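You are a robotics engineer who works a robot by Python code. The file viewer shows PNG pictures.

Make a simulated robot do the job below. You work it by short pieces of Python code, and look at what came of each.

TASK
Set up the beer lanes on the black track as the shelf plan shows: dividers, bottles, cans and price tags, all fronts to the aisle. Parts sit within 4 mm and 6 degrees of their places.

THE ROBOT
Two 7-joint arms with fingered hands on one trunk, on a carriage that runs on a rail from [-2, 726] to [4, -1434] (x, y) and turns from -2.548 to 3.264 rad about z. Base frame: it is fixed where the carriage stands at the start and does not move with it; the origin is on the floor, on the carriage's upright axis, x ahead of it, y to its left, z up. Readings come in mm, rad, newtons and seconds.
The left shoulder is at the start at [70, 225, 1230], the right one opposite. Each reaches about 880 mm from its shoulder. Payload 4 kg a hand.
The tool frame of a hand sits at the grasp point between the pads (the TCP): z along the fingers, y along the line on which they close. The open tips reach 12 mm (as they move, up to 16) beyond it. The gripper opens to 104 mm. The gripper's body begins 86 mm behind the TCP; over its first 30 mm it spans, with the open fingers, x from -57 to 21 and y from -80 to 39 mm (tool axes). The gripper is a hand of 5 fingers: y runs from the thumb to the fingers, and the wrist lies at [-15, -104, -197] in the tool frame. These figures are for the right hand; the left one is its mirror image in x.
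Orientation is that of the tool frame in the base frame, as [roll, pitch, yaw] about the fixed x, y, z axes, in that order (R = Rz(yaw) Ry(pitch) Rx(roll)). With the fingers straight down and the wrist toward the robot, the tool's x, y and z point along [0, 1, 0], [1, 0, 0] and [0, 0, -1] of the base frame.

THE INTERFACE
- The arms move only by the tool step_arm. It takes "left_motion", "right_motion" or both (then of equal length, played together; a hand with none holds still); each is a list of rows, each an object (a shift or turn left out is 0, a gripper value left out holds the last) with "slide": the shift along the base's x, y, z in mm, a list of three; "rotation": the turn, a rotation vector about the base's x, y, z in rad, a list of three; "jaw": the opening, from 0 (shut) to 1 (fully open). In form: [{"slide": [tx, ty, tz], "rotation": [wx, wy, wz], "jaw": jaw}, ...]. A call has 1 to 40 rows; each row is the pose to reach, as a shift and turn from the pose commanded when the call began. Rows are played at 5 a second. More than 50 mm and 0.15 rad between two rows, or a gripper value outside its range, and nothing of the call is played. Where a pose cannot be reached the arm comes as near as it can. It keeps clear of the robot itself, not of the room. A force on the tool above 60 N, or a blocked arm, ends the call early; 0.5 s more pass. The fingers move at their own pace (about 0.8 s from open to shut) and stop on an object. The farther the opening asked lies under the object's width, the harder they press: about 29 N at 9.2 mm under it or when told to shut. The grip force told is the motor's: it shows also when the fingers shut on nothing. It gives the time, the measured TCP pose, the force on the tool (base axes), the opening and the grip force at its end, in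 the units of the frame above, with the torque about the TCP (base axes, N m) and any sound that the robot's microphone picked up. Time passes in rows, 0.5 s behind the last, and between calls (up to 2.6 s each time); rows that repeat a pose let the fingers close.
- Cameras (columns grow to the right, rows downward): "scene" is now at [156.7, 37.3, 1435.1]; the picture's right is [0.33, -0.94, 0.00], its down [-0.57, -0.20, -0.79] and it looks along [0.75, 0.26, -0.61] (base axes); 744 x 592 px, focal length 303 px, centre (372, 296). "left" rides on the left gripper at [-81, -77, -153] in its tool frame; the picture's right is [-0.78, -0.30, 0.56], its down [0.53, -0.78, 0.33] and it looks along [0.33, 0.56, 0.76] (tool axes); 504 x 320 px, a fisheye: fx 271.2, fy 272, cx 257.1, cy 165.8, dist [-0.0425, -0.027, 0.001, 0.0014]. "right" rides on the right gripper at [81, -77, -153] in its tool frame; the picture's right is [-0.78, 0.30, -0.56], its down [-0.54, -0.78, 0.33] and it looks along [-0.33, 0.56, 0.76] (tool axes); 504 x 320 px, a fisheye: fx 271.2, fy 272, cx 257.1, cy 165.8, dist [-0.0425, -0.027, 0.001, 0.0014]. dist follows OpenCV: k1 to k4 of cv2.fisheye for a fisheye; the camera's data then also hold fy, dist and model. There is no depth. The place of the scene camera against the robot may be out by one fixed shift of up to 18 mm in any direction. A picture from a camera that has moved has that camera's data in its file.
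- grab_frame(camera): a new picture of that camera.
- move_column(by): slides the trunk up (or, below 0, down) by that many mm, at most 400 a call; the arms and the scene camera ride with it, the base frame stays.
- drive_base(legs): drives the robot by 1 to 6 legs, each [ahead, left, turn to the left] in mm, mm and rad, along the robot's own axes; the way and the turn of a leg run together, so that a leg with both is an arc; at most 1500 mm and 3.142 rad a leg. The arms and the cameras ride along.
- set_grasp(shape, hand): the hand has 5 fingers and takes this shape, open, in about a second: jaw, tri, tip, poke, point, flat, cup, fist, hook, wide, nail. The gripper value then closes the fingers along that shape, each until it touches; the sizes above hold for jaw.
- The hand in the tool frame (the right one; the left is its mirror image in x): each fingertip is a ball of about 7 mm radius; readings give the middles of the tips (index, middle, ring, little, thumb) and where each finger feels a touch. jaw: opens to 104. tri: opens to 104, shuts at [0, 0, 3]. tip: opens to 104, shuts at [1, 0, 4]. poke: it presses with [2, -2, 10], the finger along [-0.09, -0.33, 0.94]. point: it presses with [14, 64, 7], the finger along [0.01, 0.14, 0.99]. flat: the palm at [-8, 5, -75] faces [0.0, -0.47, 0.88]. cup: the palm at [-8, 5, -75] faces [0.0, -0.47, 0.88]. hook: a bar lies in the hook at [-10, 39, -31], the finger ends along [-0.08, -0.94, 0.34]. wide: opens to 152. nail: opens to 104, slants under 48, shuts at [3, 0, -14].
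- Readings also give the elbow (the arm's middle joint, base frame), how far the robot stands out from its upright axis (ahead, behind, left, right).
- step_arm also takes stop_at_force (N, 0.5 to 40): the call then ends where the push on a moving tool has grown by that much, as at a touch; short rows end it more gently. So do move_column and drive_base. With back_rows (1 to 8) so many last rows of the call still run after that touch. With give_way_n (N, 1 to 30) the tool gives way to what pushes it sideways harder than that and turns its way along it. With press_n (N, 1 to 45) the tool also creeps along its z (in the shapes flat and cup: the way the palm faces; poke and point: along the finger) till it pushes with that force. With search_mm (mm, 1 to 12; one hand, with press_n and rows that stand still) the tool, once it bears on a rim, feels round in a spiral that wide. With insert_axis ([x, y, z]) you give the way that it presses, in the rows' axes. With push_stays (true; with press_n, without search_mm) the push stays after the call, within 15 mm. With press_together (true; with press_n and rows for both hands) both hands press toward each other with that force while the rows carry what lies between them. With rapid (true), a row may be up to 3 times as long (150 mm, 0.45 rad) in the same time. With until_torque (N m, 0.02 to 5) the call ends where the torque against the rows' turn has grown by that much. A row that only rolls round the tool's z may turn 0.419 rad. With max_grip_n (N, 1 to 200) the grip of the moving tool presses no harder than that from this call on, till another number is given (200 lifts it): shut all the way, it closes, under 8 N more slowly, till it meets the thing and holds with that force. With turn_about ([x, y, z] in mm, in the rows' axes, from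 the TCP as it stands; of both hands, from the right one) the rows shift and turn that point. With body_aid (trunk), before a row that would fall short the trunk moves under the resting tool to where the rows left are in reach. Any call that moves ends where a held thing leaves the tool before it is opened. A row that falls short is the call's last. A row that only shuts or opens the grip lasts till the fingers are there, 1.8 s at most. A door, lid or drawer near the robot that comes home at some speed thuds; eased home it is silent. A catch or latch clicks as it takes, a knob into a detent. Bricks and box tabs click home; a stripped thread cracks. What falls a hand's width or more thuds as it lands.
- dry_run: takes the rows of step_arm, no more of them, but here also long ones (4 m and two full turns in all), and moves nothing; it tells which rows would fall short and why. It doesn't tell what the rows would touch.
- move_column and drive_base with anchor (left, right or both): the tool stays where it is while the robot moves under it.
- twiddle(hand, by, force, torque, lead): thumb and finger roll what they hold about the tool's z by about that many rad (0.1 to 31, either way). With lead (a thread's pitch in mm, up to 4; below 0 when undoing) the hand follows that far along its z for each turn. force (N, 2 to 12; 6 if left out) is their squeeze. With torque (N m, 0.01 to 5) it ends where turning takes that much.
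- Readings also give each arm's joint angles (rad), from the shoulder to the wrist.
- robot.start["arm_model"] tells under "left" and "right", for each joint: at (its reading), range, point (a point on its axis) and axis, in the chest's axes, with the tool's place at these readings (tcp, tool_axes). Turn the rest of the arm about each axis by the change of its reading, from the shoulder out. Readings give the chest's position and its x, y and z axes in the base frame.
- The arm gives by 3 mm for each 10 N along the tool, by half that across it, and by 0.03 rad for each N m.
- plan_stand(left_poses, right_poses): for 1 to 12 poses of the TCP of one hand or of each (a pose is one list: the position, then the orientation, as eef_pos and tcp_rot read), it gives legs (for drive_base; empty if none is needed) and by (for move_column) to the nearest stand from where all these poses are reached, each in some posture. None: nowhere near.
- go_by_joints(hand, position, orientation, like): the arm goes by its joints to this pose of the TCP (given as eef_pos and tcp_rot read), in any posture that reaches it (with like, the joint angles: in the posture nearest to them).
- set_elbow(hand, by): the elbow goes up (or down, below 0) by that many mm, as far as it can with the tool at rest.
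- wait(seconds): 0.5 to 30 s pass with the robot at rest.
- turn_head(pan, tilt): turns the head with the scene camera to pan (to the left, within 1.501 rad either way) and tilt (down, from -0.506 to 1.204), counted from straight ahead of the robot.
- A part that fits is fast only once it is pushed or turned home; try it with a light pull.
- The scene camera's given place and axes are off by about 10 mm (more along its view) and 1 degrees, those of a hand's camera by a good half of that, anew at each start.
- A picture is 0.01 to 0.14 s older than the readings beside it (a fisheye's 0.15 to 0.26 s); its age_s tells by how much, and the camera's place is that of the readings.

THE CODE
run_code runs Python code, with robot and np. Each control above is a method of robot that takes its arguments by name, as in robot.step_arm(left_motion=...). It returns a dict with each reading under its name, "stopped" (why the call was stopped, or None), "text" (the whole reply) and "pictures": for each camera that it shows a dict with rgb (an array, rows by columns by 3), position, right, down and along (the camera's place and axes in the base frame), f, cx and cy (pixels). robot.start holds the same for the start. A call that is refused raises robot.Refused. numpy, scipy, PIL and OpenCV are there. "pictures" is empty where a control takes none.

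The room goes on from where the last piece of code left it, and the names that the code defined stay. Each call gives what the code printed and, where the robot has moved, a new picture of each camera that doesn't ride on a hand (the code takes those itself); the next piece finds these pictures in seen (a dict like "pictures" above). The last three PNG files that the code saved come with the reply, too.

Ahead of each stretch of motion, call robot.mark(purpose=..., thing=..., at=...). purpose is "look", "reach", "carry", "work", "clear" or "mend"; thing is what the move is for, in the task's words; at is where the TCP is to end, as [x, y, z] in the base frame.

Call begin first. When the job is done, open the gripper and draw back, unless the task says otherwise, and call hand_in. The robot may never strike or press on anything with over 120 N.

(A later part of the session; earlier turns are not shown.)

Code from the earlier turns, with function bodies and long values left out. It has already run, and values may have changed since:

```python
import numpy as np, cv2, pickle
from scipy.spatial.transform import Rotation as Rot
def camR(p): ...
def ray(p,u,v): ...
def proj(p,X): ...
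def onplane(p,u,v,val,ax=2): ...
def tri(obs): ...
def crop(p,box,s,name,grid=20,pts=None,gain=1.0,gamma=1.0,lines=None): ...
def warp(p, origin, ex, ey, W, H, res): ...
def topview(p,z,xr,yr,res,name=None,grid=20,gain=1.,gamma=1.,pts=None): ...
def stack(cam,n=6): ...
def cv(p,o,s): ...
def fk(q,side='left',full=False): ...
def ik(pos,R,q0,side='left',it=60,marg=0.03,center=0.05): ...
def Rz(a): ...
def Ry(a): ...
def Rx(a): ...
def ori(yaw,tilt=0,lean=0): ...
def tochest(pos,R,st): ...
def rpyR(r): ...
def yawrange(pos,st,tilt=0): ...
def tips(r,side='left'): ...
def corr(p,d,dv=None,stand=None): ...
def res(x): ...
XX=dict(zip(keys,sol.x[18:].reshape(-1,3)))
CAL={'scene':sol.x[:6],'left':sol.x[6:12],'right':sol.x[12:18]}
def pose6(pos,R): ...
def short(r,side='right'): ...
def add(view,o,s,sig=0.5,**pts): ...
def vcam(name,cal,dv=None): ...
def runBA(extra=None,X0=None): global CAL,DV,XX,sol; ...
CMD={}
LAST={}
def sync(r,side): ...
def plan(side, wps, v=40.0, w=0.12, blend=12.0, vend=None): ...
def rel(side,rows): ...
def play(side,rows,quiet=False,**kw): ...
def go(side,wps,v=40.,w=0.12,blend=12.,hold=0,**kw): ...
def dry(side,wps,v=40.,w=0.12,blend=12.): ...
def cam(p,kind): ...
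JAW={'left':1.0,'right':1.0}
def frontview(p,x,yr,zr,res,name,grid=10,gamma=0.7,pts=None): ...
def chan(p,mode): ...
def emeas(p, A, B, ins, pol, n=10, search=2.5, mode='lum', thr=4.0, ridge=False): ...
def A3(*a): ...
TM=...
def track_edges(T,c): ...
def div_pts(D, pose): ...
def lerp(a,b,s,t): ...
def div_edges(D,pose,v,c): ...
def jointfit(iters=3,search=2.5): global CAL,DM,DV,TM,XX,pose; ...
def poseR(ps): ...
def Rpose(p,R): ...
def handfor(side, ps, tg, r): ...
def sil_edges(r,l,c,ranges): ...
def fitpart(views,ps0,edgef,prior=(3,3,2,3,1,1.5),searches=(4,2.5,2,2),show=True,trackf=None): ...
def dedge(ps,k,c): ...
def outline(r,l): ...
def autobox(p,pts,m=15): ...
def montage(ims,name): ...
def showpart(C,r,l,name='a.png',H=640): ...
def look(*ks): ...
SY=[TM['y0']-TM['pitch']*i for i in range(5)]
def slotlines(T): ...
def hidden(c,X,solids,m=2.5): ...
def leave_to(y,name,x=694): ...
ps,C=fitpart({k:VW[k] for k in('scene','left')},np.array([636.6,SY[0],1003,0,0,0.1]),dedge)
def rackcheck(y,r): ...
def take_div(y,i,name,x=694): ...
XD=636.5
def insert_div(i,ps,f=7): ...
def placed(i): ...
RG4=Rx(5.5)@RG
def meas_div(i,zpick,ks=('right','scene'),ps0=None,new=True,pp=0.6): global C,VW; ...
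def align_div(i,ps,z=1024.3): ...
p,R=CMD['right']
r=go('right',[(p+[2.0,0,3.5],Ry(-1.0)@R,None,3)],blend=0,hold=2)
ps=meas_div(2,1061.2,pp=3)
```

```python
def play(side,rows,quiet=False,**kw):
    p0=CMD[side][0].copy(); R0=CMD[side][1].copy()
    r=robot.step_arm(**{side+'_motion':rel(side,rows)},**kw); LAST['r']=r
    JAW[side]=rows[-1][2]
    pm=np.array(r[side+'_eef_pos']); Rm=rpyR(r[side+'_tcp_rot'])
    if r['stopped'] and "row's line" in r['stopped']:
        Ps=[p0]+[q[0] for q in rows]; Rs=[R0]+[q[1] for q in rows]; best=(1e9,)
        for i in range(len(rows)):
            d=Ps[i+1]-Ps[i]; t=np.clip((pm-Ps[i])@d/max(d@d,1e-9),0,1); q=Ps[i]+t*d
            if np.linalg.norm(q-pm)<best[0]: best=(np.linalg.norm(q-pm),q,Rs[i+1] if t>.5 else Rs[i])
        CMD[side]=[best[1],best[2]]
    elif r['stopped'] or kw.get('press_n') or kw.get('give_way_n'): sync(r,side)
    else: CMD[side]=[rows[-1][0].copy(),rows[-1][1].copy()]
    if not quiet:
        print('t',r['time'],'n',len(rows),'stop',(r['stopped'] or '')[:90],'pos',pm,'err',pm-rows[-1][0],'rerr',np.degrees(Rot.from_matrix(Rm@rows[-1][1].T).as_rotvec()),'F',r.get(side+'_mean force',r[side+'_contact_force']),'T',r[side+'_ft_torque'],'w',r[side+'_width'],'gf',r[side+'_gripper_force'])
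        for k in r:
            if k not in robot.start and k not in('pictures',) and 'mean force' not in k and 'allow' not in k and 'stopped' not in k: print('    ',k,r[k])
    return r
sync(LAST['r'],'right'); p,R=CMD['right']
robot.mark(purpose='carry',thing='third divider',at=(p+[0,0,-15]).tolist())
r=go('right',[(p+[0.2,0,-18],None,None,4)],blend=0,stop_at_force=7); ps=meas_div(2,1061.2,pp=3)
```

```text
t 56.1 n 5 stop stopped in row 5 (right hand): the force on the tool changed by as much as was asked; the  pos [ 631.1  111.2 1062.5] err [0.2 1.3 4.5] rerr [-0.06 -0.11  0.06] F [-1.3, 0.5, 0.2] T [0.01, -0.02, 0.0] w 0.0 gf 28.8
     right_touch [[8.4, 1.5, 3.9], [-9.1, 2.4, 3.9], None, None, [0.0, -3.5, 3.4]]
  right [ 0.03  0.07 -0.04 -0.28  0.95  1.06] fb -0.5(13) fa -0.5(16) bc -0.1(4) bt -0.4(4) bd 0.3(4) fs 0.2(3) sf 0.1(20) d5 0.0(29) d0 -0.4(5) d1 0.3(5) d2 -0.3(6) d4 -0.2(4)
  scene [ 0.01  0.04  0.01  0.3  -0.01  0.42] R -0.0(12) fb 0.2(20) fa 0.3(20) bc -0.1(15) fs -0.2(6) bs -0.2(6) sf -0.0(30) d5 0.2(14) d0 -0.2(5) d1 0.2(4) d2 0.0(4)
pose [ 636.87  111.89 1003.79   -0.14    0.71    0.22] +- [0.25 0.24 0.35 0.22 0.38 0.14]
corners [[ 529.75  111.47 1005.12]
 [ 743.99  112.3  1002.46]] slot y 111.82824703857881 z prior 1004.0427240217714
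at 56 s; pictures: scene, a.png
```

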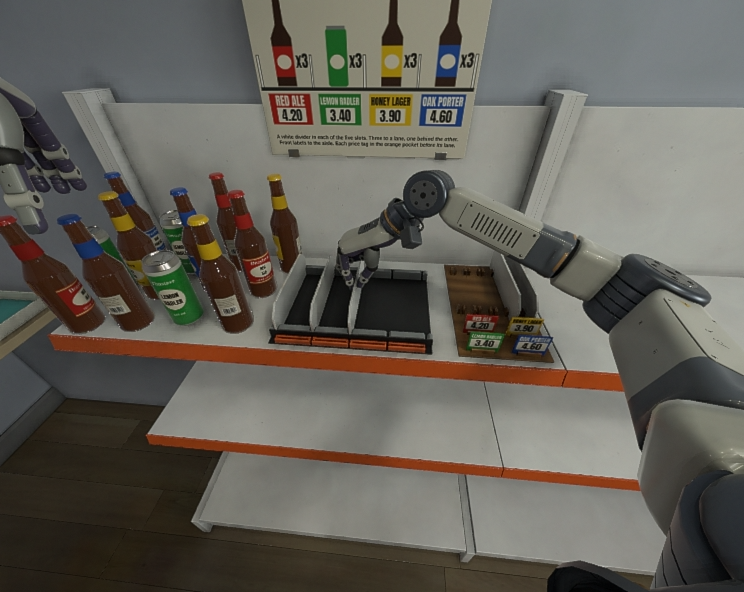

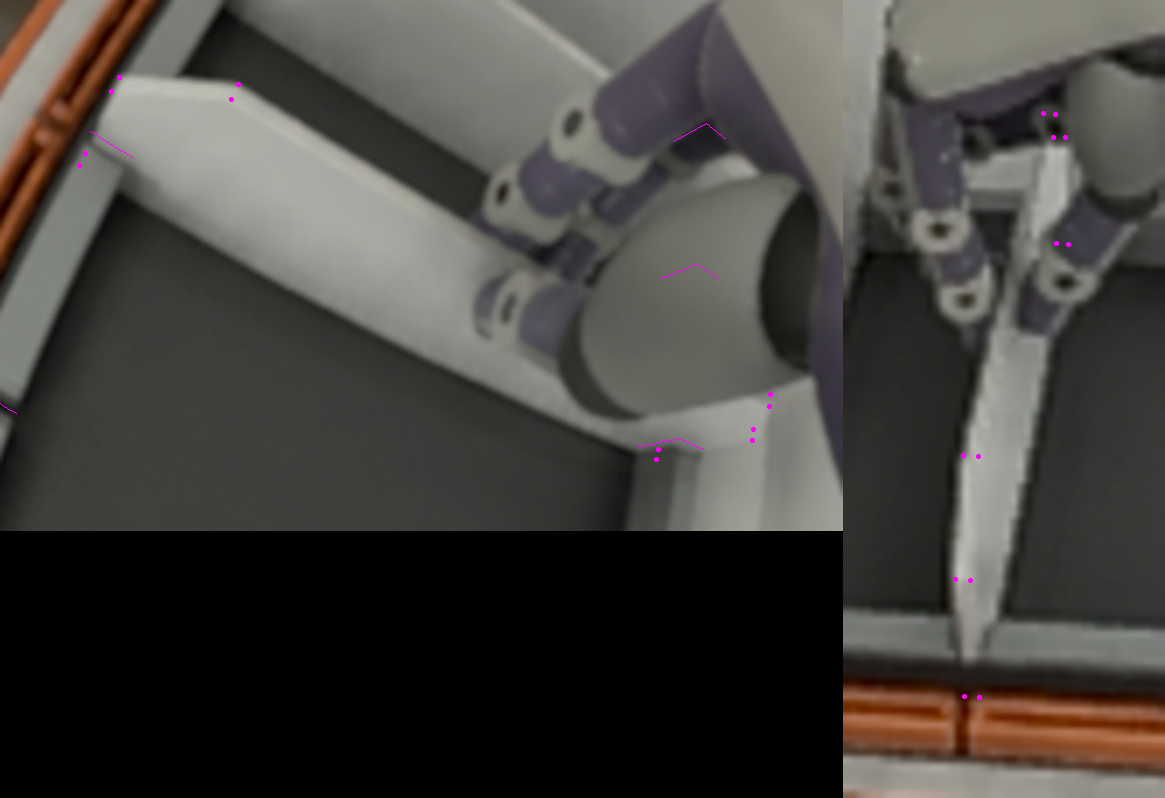

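```python
placed(2)
def take_div(y,i,name,x=694):
    global ZP
    r=LAST['r']; sync(r,'right')
    robot.mark(purpose='reach',thing=name,at=[x,y,1061.5])
    p=A3(x,y,1061.5); rows=plan('right',[(p+[0,0,7],RG4,None,7),(p,None,None,7)],blend=0)
    r=play('right',rows+[(p,RG4,0.0)]); ZP=r['right_eef_pos'][2]
    assert r['right_touch'][4] is not None and not r['stopped']
    robot.mark(purpose='carry',thing=name,at=[632,SY[i],1061.5])
    ys=SY[i]
    wps=[(p+[0,0,30],None,None,14),((x-12,y+50,1100),None,None,30),((632.5,ys-30,1098),None,None,40),((632.5,ys,1093),None,None,22),((632.5,ys,1087),None,None,5)]
    return go('right',wps,hold=2)
r=leave_to(-200.2,'fourth divider')
e=np.array(r['right_eef_pos'])-[694,-200.2,1078]
if np.abs(e).max()<4.5:
    r=take_div(-200.3,3,'fourth divider'); ps=meas_div(3,ZP)
```

```text
t 60.3 n 12 stop  pos [ 694.7 -199.6 1078.6] err [0.7 0.6 0.6] rerr [ 0.32 -0.11 -0.03] F [-0.3, 0.2, 0.4] T [-0.01, -0.01, 0.04] w 15.3 gf 0.1
t 62.7 n 4 stop  pos [ 692.9 -199.7 1060.5] err [-1.1  0.6 -1. ] rerr [ 0.03 -0.06  0.49] F [-0.6, 0.4, 0.6] T [0.06, -0.05, -0.06] w 0.0 gf 28.8
     right_touch [[10.9, 0.9, 3.0], [-8.1, 0.7, 2.7], None, None, [1.3, -3.3, 2.6]]
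t 65.6 n 14 stop  pos [ 631.8   43.1 1086.6] err [-0.7   1.17 -0.4 ] rerr [ 0.03 -0.06  0.49] F [-0.04, 0.19, -0.59] T [0.0, 0.0, 0.0] w 0.0 gf 28.9
     right_touch [[9.1, 0.9, 3.6], [-8.4, 0.8, 3.4], None, None, [1.2, -3.0, 1.7]]
  right [ 0.03 -0.02 -0.05  0.32  0.17  0.75] R 0.1(6) fa -0.1(12) fb -0.2(7) bc 0.2(4) bt 0.0(4) bd -0.3(3) fs 0.5(3) sf -0.0(25) d5 0.0(30) d0 -0.3(5) d1 0.4(5) d2 -0.2(6) d4 -0.0(4)
  scene [-0.05  0.05 -0.02  0.83  0.37  0.1 ] R -0.0(12) fb 0.3(20) fa 0.3(20) bc -0.1(17) fs -0.2(4) bs -0.2(3) sf 0.0(30) d5 0.1(14) d0 0.4(5) d1 0.1(4) d2 -0.0(4)
pose [ 636.01   42.27 1028.92   -0.63    1.61    2.54] +- [0.22 0.19 0.31 0.2  0.32 0.13]
corners [[ 529.03   37.52 1031.92]
 [ 742.99   47.01 1025.91]] slot y 41.934041848153726 z prior 1028.8427240217713
at 66 s; pictures: scene, a.png
```

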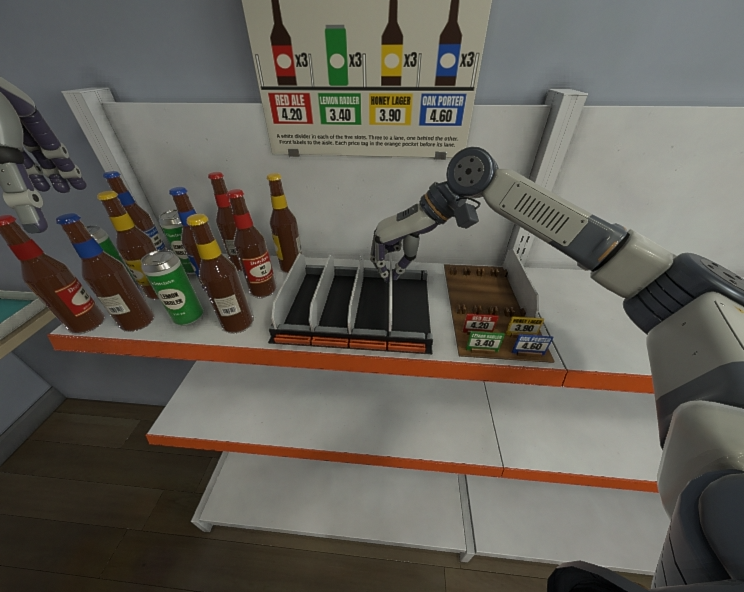

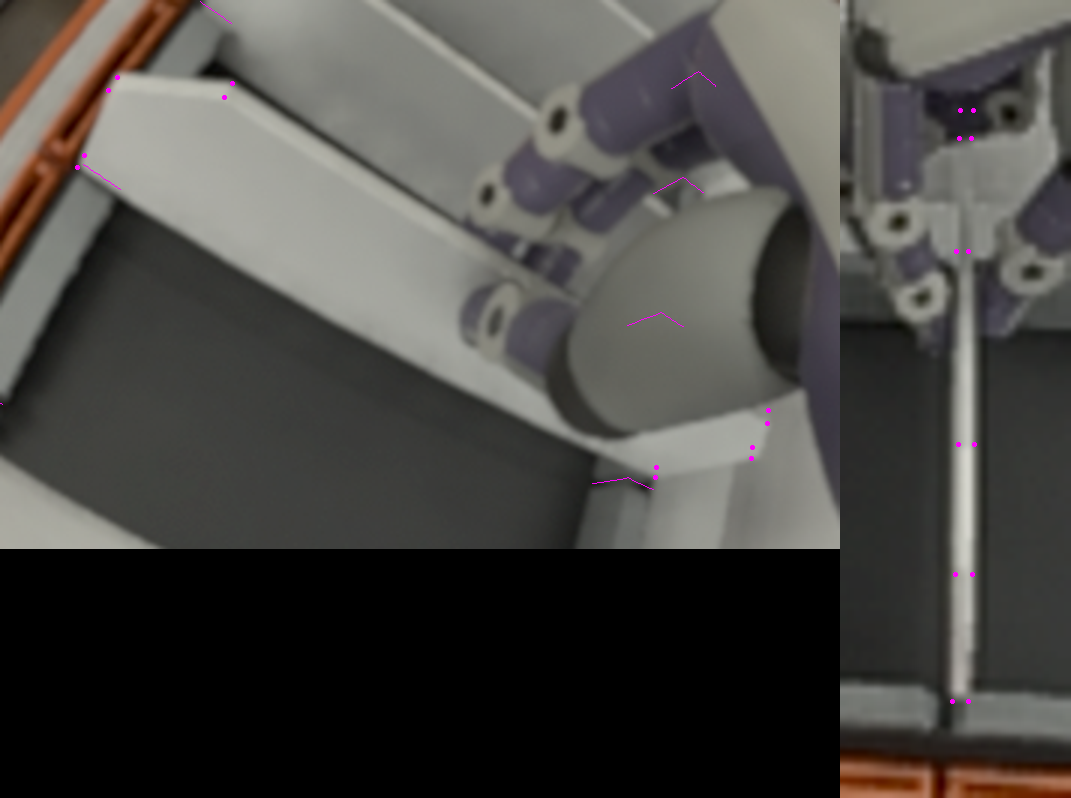

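```python
def align_div(i,ps):
    tg=np.array([638.8,SY[i]+0.1,1027.3,0,-1.8,0.12]); p,R=handfor('right',ps,tg,LAST['r']); print('delta',p-CMD['right'][0])
    return go('right',[(p,R,None,5)],w=0.04,blend=0,hold=2)
r=align_div(3,ps); ps=meas_div(3,ZP,pp=3)
```

```text
delta [-0.59 -0.7  -1.96]
t 66.5 n 4 stop  pos [ 630.3   41.2 1084.8] err [-1.61 -0.04 -0.24] rerr [-0.12 -0.11 -0.06] F [0.3, -0.07, -0.62] T [0.01, 0.01, 0.02] w 0.0 gf 29.2
     right_touch [[8.5, 0.2, 2.9], [-7.3, 0.4, 3.7], None, None, [1.0, -3.2, 1.5]]
  right [-0.02  0.16  0.35 -0.18  0.04  0.51] R 0.1(6) fa -0.3(12) fb -0.5(7) bc 0.1(4) bt -0.1(4) bd -0.1(4) fs 0.5(3) sf -0.0(23) d5 -0.0(30) d0 -0.2(5) d1 0.2(5) d2 -0.2(6) d4 -0.1(4)
  scene [-0.01  0.02  0.03  0.45 -0.17  0.08] R -0.0(12) fb 0.3(20) fa 0.3(20) bc -0.1(16) fs -0.2(3) bs -0.2(3) sf 0.0(30) d5 0.2(14) d0 0.1(5) d1 0.2(4) d2 0.1(4)
pose [ 638.4    41.51 1026.89   -0.34   -3.09   -1.92] +- [0.21 0.2  0.32 0.2  0.34 0.14]
corners [[ 531.48   45.09 1021.11]
 [ 745.31   37.93 1032.68]] slot y 41.934041848153726 z prior 1027.0427240217714
at 67 s; pictures: scene, a.png
```

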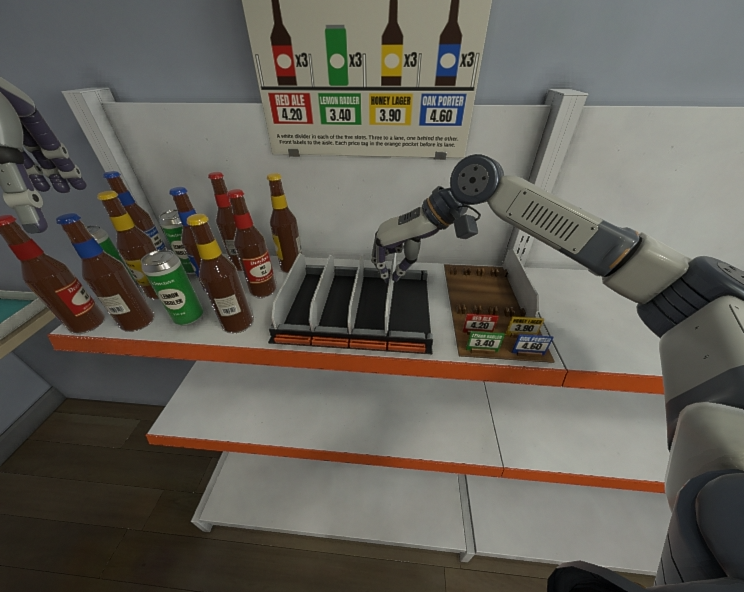

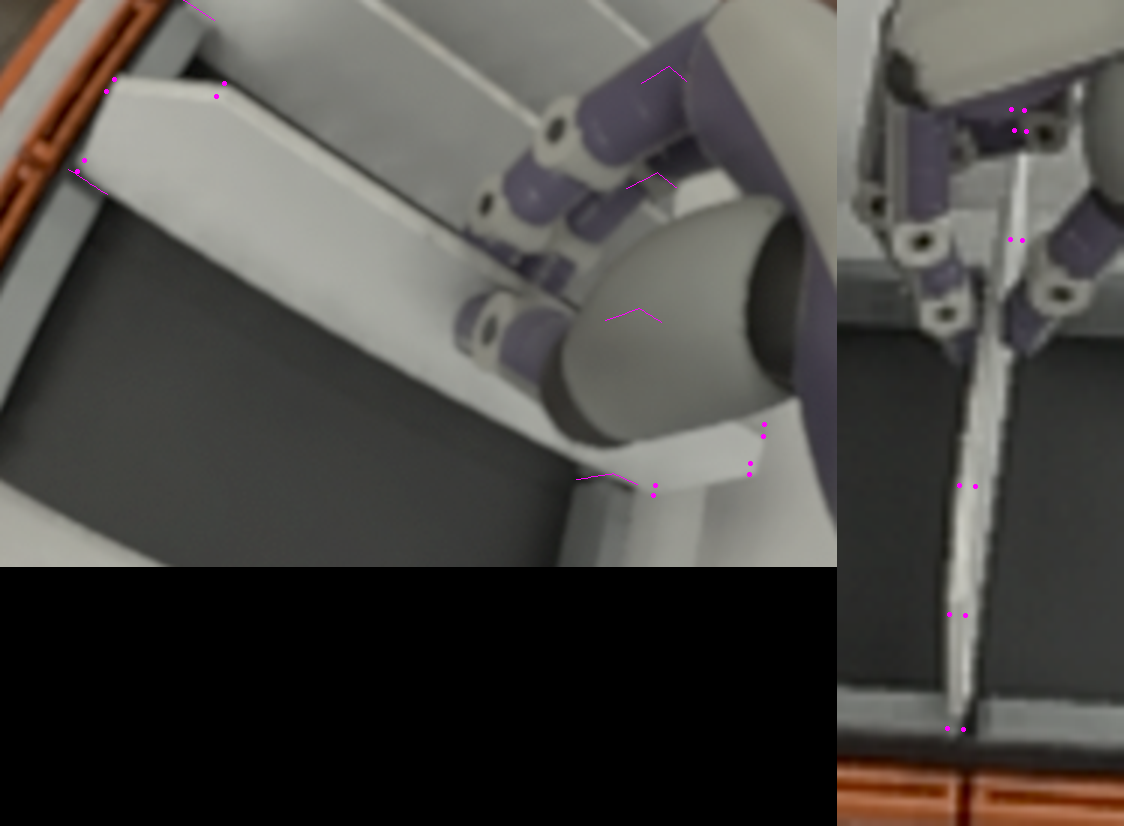

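```python
def front_in(i,ps):
    r=LAST['r']; W=[]
    for x,z,v in((638.8,max(1027,ps[2]),4),(638.8,1019.8,4),(636.3,1019.3,3)):
        p,R=handfor('right',ps,np.array([x,SY[i]+0.1,z,0,-2.8,0.12]),r); W.append((p,R,None,v))
    return go('right',W,w=0.04,blend=0,hold=1,stop_at_force=6)
r=front_in(3,ps); ps=meas_div(3,ZP,pp=3)
```

```text
t 67.7 n 5 stop  pos [ 629.6   41.  1076.8] err [-0.53 -0.13 -0.68] rerr [-0.06  0.1   0.08] F [-0.1, 0.7, -0.6] T [-0.02, 0.0, 0.03] w 0.0 gf 29.2
     right_touch [[8.4, 1.3, 3.5], [-8.5, 0.8, 3.4], None, None, [1.0, -2.4, 3.0]]
  right [-0.   -0.09 -0.02  0.63  0.32  1.02] R 0.0(5) fa -0.3(12) fb -0.4(8) bc 0.2(4) bt -0.2(4) bd 0.2(4) fs 0.8(3) sf -0.1(23) d5 -0.0(30) d0 -0.5(5) d1 0.5(5) d2 -0.2(6) d4 -0.0(4)
  scene [-0.03  0.03  0.01  0.46  0.22  0.24] R 0.0(12) fb 0.3(20) fa 0.3(20) bc -0.1(15) fs -0.3(3) bs -0.3(3) sf 0.1(30) d5 0.2(14) d0 -0.2(5) d1 0.2(4) d2 0.1(4)
pose [ 638.66   42.25 1020.45    0.02   -1.73   -0.13] +- [0.21 0.22 0.45 0.21 0.33 0.14]
corners [[ 531.58   42.5  1017.21]
 [ 745.74   42.   1023.69]] slot y 41.934041848153726 z prior 1019.0427240217714
at 68 s; pictures: scene, a.png
```

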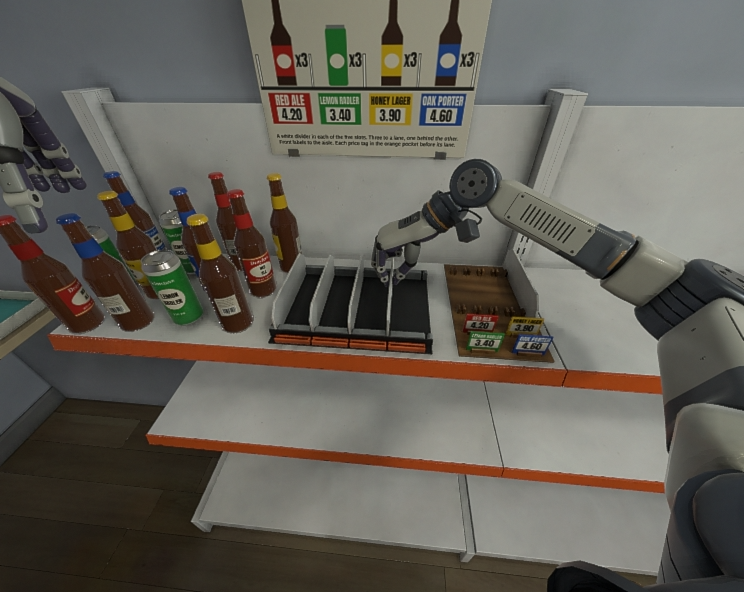

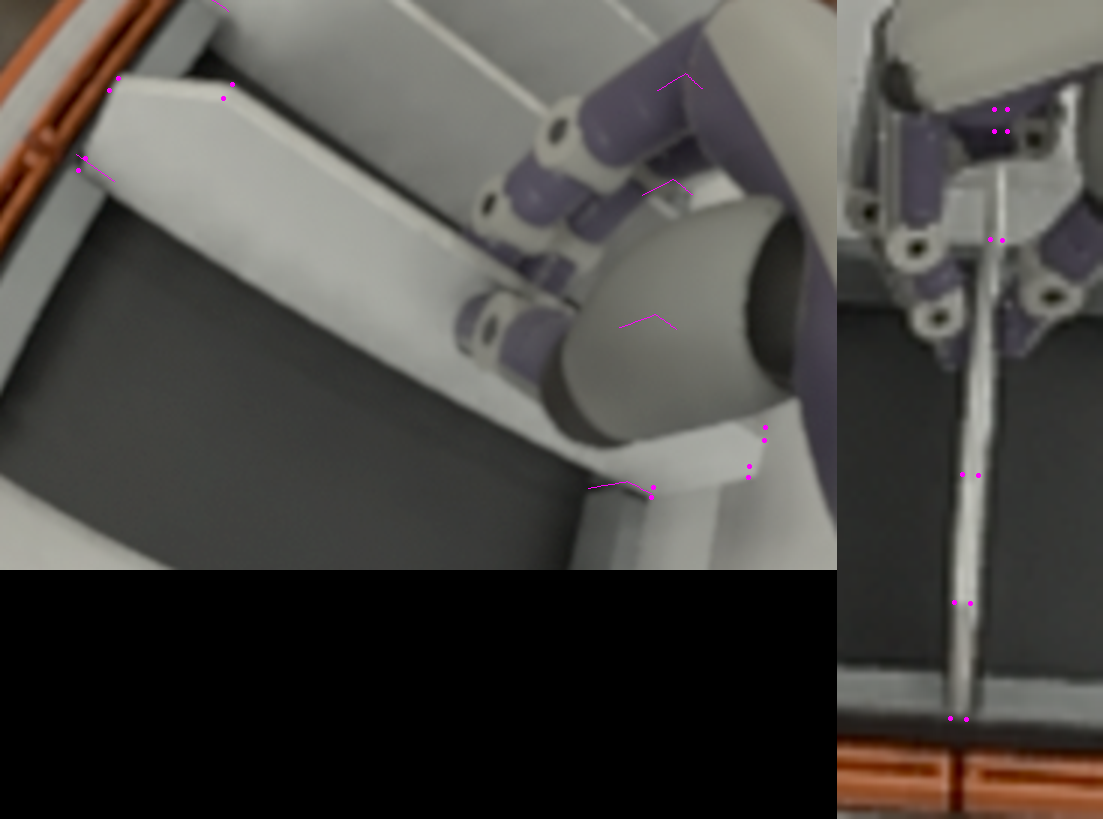

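```python
def back_in(i,ps):
    r=LAST['r']; W=[]
    for x,z,pt,v in((636.6,min(ps[2],1019.5),ps[4],2.5),(636.6,1014,-0.6,3),(636.9,TM['zf']-3.5,0,4)):
        p,R=handfor('right',ps,np.array([x,SY[i]+0.1,z,0,pt,0.12]),r); W.append((p,R,None,v))
    return go('right',W,w=0.04,blend=0,stop_at_force=7)
r=back_in(3,ps); ps=meas_div(3,ZP,pp=3)
```

```text
t 69.9 n 7 stop stopped in row 7 (right hand): the force on the tool changed by as much as was asked; the  pos [ 631.2   40.1 1059.3] err [ 1.12 -0.8   2.78] rerr [ 0.26 -0.14  0.06] F [3.3, 0.2, 0.6] T [-0.01, -0.01, -0.03] w 0.0 gf 28.9
     right_touch [[8.6, 1.3, 3.0], [-8.4, 0.3, 3.1], None, None, [0.4, -3.5, 2.1]]
  right [ 0.   -0.06 -0.05  0.67  1.76  0.45] R -0.0(5) fa -0.3(11) fb -0.3(7) bc 0.0(4) bt -0.3(4) bd 0.4(4) fs 1.2(3) sf -0.0(22) d5 -0.0(29) d0 -0.4(5) d1 0.3(5) d2 -0.2(6) d4 -0.1(3)
  scene [-0.01  0.04  0.02  0.49  0.2   0.34] R 0.1(12) fb 0.3(20) fa 0.3(20) bc -0.2(13) fs -0.4(3) bs -0.3(3) sf 0.0(30) d5 0.2(14) d0 -0.2(4) d1 -0.0(4) d2 0.1(4)
pose [ 636.16   42.21 1002.73    0.38    0.46    0.18] +- [0.22 0.23 0.45 0.22 0.34 0.15]
corners [[ 529.04   41.87 1003.58]
 [ 743.29   42.55 1001.88]] slot y 41.934041848153726 z prior 1001.5427240217714
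at 70 s; pictures: scene, a.png
```

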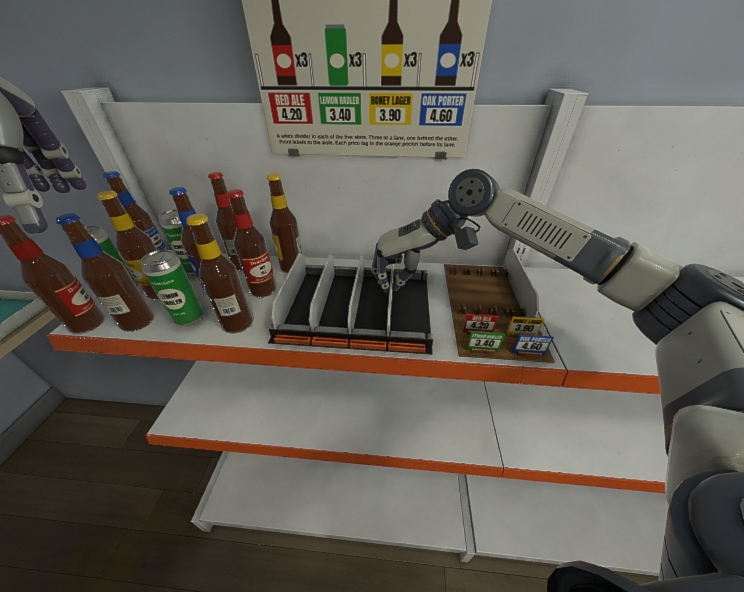

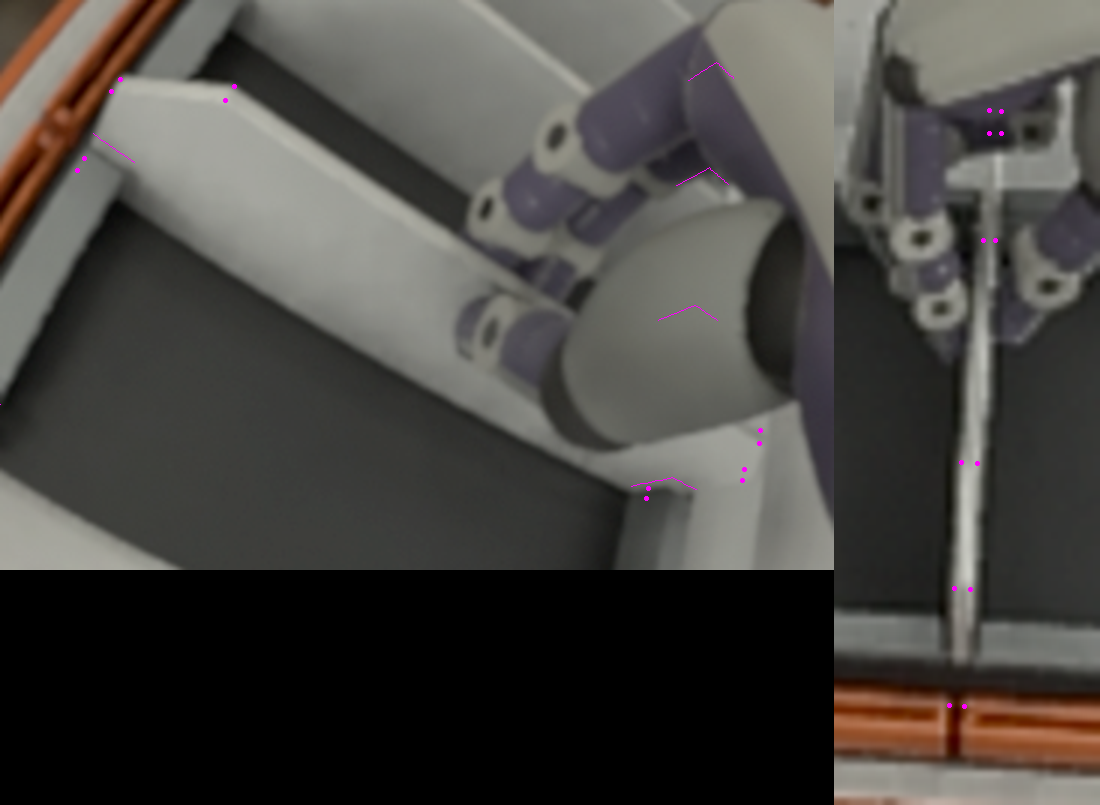

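```python
placed(3)
Sn=C['scene']; S2c=vcam('S2',CAL,DV['S2'])
montage([frontview(p,560,(-260,-70),(970,1080),0.25,None,grid=20) for p in (S2c,Sn)],'a.png')
for k in XX:
    if k[:2] in('re','gr','ye','bl'): print(k,XX[k])
```

```text
blBL [ 526.46 -181.42 1002.19]
blBR [ 526.18 -237.59 1002.21]
blTL [ 526.29 -180.54 1049.37]
blTR [ 527.17 -237.14 1049.2 ]
grBL [ 524.64 -100.5  1004.13]
grBR [ 525.7  -156.57 1002.92]
grTL [ 526.24 -100.87 1049.42]
grTR [ 527.43 -157.89 1049.26]
redTL [ 570.29 -100.82 1049.26]
redTR [ 571.08 -157.51 1049.59]
yeTL [ 570.53 -180.29 1049.53]
yeTR [ 570.8  -236.54 1049.52]
at 70 s; pictures: a.png
```

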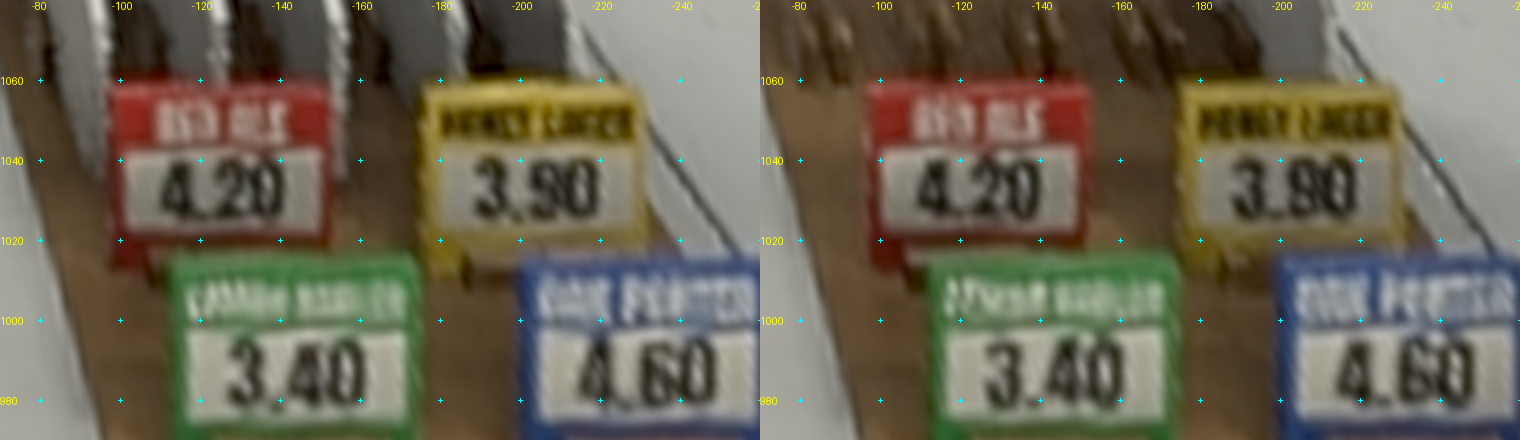

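```python
def take_div(y,i,name,x=694):
    global ZP
    r=LAST['r']; sync(r,'right')
    robot.mark(purpose='reach',thing=name,at=[x,y,1061.5])
    p=A3(x,y,1061.5); rows=plan('right',[(p+[0,0,7],RG4,None,7),(p,None,None,7)],blend=0)
    r=play('right',rows+[(p,RG4,0.0)]); ZP=r['right_eef_pos'][2]
    assert r['right_touch'][4] is not None and not r['stopped']
    robot.mark(purpose='carry',thing=name,at=[632,SY[i],1061.5])
    ys=SY[i]; R2_=Ry(-1.8)@RG4
    wps=[(p+[0,0,30],None,None,14),((x-4,y+50,1112),None,None,30),((x-12,-105,1116),None,None,40),((640,ys-14,1108),R2_,None,32),((632.5,ys,1097),None,None,16),((632.5,ys,1088),None,None,6)]
    return go('right',wps,hold=3)
r=leave_to(-232.2,'fifth divider')
e=np.array(r['right_eef_pos'])-[694,-232.2,1078]
if np.abs(e).max()<4.5:
    r=take_div(-232.3,4,'fifth divider'); ps=meas_div(4,ZP,pp=3)
```

```text
t 74.1 n 12 stop  pos [ 692.1 -232.2 1077.9] err [-1.9  0.  -0.1] rerr [-0.02 -0.29  0.49] F [0.1, 0.1, -0.3] T [0.01, 0.02, -0.01] w 13.3 gf 0.2
t 76.4 n 4 stop  pos [ 694.7 -233.4 1062.9] err [ 0.7 -1.1  1.4] rerr [-0.08  0.29 -0.03] F [1.0, 0.2, -0.2] T [-0.03, -0.04, 0.03] w 0.1 gf 28.8
     right_touch [[6.7, 3.1, 3.9], [-8.0, 3.3, 3.0], None, None, [-0.7, -0.6, 3.1]]
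t 79.7 n 15 stop  pos [ 632.6  -27.9 1090.3] err [0.1  0.06 2.3 ] rerr [-0.08  0.37 -0.09] F [-0.01, 0.15, -0.86] T [-0.01, 0.01, -0.01] w 0.1 gf 28.7
     right_touch [[9.4, 2.3, 4.3], [-7.7, 2.2, 3.6], None, None, [1.5, -2.1, 2.7]]
  right [-0.19  0.04 -0.18 -0.12 -0.62 -0.29] R 0.0(12) fa 0.1(6) fb -0.4(1) sf -0.0(24) d5 0.0(30) d0 -0.3(5) d1 0.8(5) d2 -0.2(6) d4 0.1(4)
  scene [-0.06  0.03 -0.05  0.74  0.3  -0.07] R -0.3(4) fb 0.3(20) fa 0.4(20) bc -0.0(17) fs 0.1(1) bs -0.7(2) sf -0.0(30) d5 0.2(11) d0 0.4(5) d1 -0.3(4) d2 0.1(4)
pose [ 639.42  -27.61 1030.12   -0.5    -1.14   -2.33] +- [0.25 0.21 0.36 0.22 0.35 0.15]
corners [[ 532.4   -23.25 1027.98]
 [ 746.44  -31.97 1032.26]] slot y -27.960163342271358 z prior 1030.1427240217713
at 80 s; pictures: scene, a.png
```

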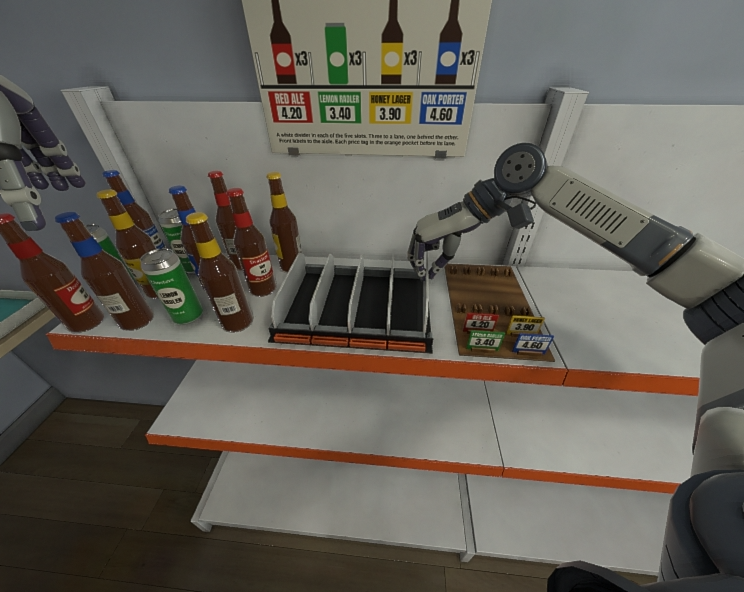

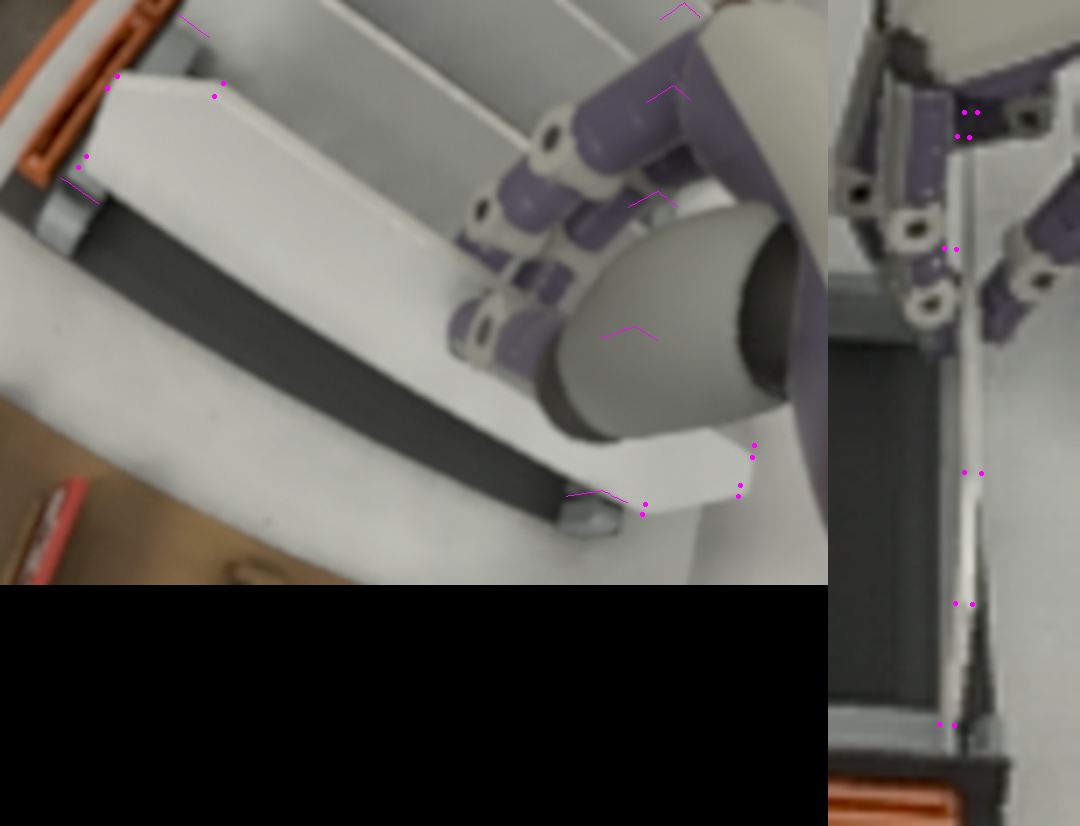

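```python
r=front_in(4,ps); ps=meas_div(4,ZP,pp=3)
```

```text
t 81.6 n 6 stop stopped in row 6 (right hand): the force on the tool changed by as much as was asked; the  pos [ 629.7  -30.2 1081.6] err [ 2.04 -1.17  4.65] rerr [ 0.1   0.44 -0.29] F [-0.2, 0.6, 1.3] T [-0.01, 0.05, 0.0] w 0.1 gf 29.0
     right_touch [[8.6, 1.6, 3.5], [-6.3, 1.9, 3.4], None, None, [2.0, -1.8, 2.8]]
  right [ 0.04  0.04 -0.07 -0.16  0.77 -1.26] R -0.0(12) fa -0.0(6) fb -0.3(2) sf -0.0(25) d5 0.0(30) d0 -0.3(5) d1 0.2(5) d2 0.0(6) d4 0.1(4)
  scene [-0.03  0.05  0.    1.04  0.38 -0.1 ] fb 0.3(20) fa 0.4(20) bc -0.1(16) sf 0.0(30) d5 0.1(13) d0 0.2(5) d1 0.1(4) d2 0.1(4)
pose [ 633.26  -27.91 1021.74   -0.53    0.17    2.42] +- [0.24 0.24 0.41 0.22 0.34 0.15]
corners [[ 526.23  -32.44 1022.06]
 [ 740.29  -23.39 1021.42]] slot y -27.960163342271358 z prior 1021.4427240217713
at 82 s; pictures: scene, a.png
```

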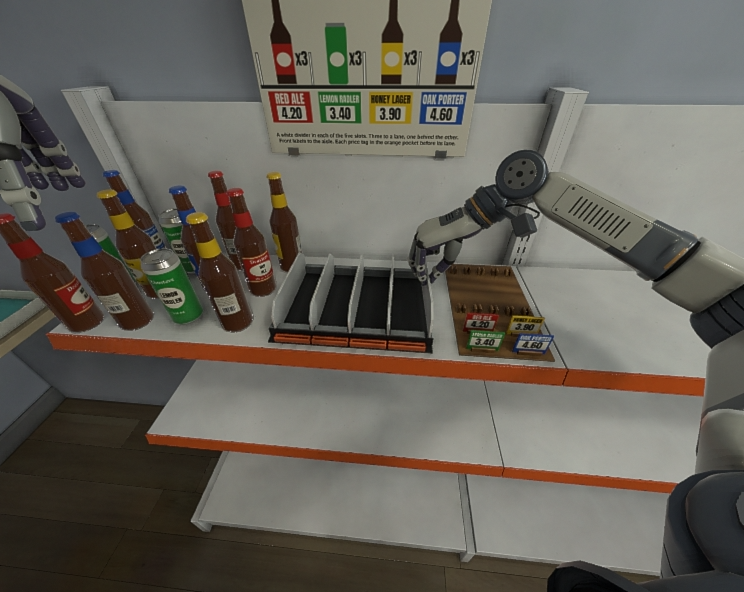

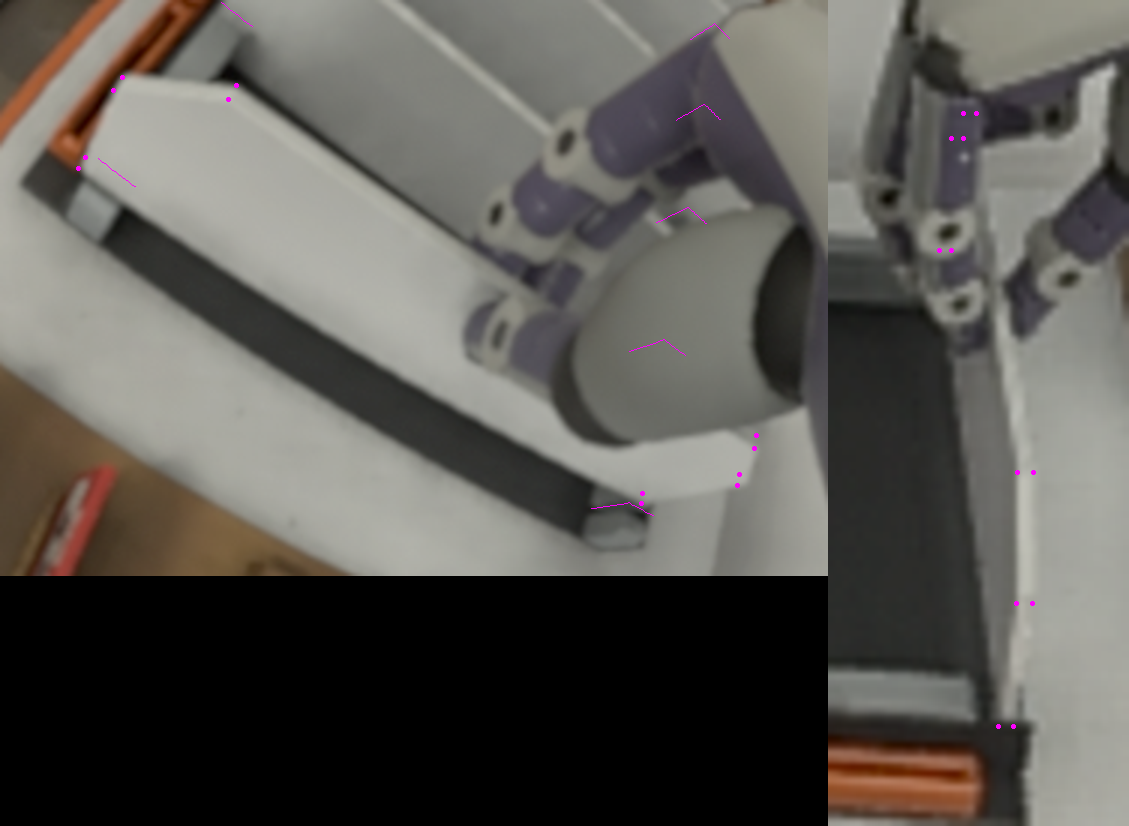

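```python
robot.mark(purpose='mend',thing='fifth divider',at=[632,-28,1086])
p0,R0_=CMD['right']
tg=np.array([637.5,SY[4]+0.1,1027.3,0,-0.5,0.12]); p,R=handfor('right',ps,tg,LAST['r'])
r=go('right',[(p0+[0,0,3.5],None,None,4),(p,R,None,5)],w=0.04,blend=0,hold=3); print(r['right_fingertips']); ps=meas_div(4,ZP,pp=3)
```

```text
t 82.6 n 5 stop  pos [ 633.3  -29.5 1086.6] err [-0.31 -0.11 -0.49] rerr [ 0.16  0.77 -0.14] F [0.21, 0.1, -0.22] T [-0.02, -0.03, -0.02] w 0.1 gf 29.6
     right_touch [[8.8, 1.6, 4.4], [-7.0, 2.5, 3.2], None, None, [0.7, -2.0, 3.2]]
[[9.3, 6.2, 3.9], [-7.2, 6.2, 4.2], [-25.0, -5.7, -65.4], [-36.5, -6.4, -70.6], [0.7, -6.2, 2.6]]
  right [-0.03  0.06 -0.02 -0.37 -0.41 -0.4 ] R -0.0(12) fa 0.0(6) fb -0.4(2) sf 0.0(24) d5 0.0(30) d0 -0.4(5) d1 0.5(5) d2 -0.2(6) d4 0.1(4)
  scene [-0.01  0.03  0.    0.73  0.33  0.02] R 0.1(1) fb 0.3(20) fa 0.4(20) bc -0.1(16) sf -0.0(30) d5 0.0(14) d0 -0.0(5) d1 -0.0(4) d2 0.2(4)
pose [ 639.81  -27.19 1026.58    0.25   -2.79    0.09] +- [0.25 0.23 0.37 0.21 0.35 0.15]
corners [[ 532.8   -27.36 1021.36]
 [ 746.81  -27.02 1031.8 ]] slot y -27.960163342271358 z prior 1026.4427240217713
at 83 s; pictures: scene, a.png
```

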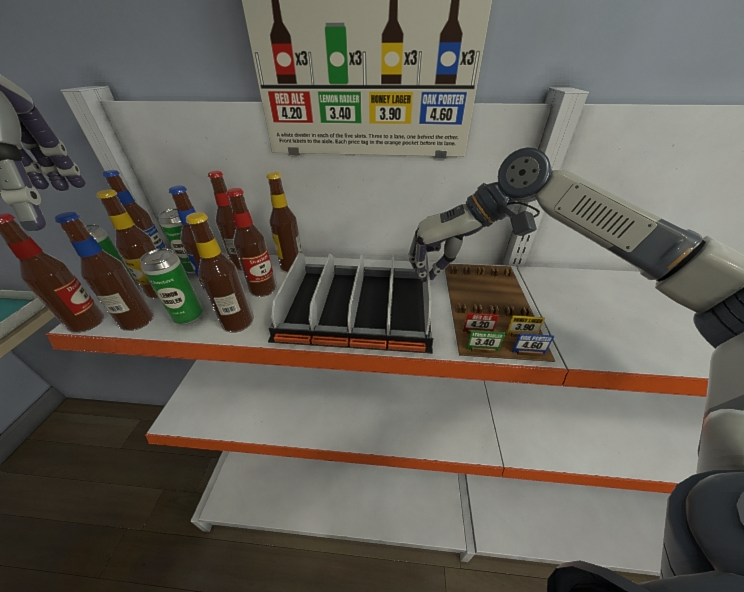

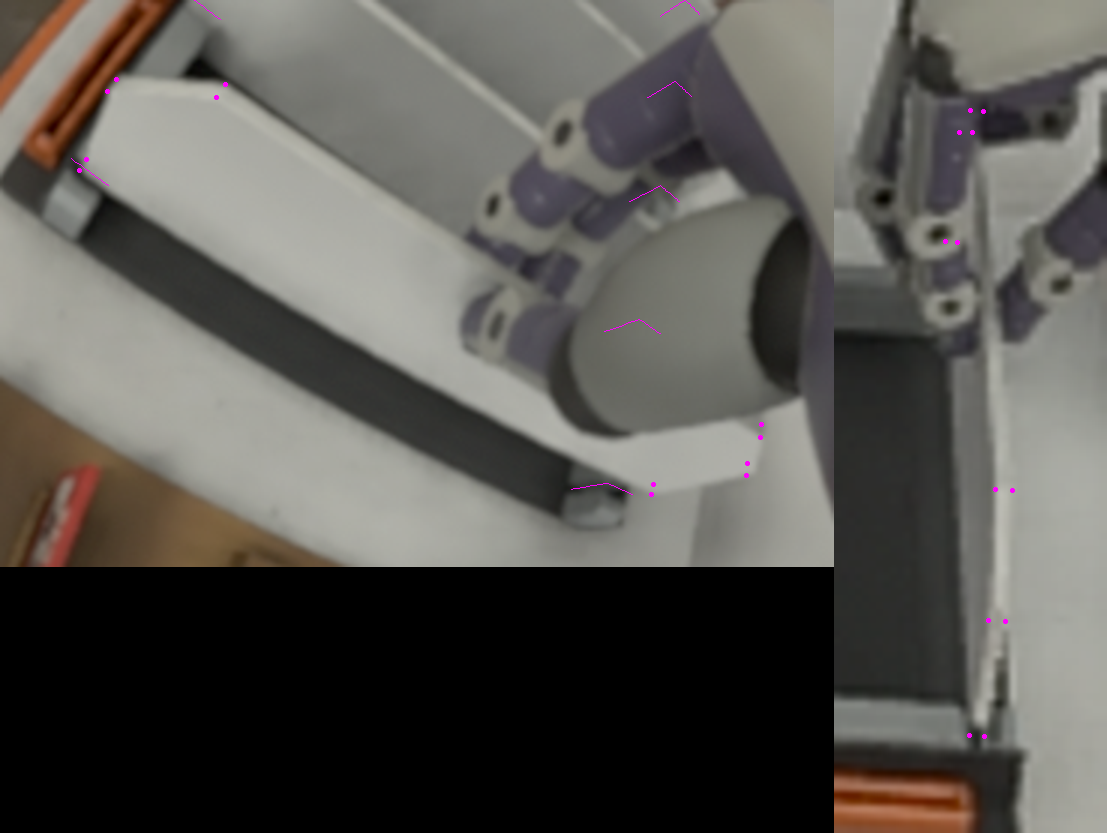

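```python
robot.mark(purpose='carry',thing='fifth divider',at=[632,-28,1062])
W=[]
for x,z in((638.8,1020.3),(637.2,1019.5)):
    p,R=handfor('right',ps,np.array([x,SY[4]+0.2,z,0,-2.6,0.1]),LAST['r']); W.append((p,R,None,4))
r=go('right',W,w=0.04,blend=0,hold=1,stop_at_force=6); ps=meas_div(4,ZP,pp=3)
```

```text
t 83.7 n 4 stop  pos [ 629.9  -30.2 1080.7] err [-1.31 -0.5   0.66] rerr [ 0.41  0.57 -0.14] F [-0.6, -1.0, 0.0] T [0.01, 0.0, 0.01] w 0.1 gf 28.3
     right_touch [[9.9, 2.0, 3.7], [-9.8, 1.9, 2.8], None, None, [1.1, -2.1, 1.8]]
  right [ 0.03 -0.03 -0.04  0.52  0.29 -0.38] R -0.0(12) fa 0.0(7) fb -0.5(2) sf -0.0(24) d5 0.0(30) d0 -0.1(5) d1 0.3(5) d2 -0.1(6) d4 0.1(4)
  scene [-0.02  0.04 -0.    0.68  0.28 -0.05] R -0.2(1) fb 0.3(20) fa 0.4(20) bc -0.0(17) sf -0.0(30) d5 0.2(13) d0 0.1(5) d1 0.0(4) d2 0.3(4)
pose [ 637.91  -28.12 1020.64   -0.01   -2.69   -0.27] +- [0.23 0.23 0.37 0.22 0.35 0.15]
corners [[ 530.9   -27.63 1015.61]
 [ 744.92  -28.62 1025.67]] slot y -27.960163342271358 z prior 1020.5427240217714
at 84 s; pictures: scene, a.png
```

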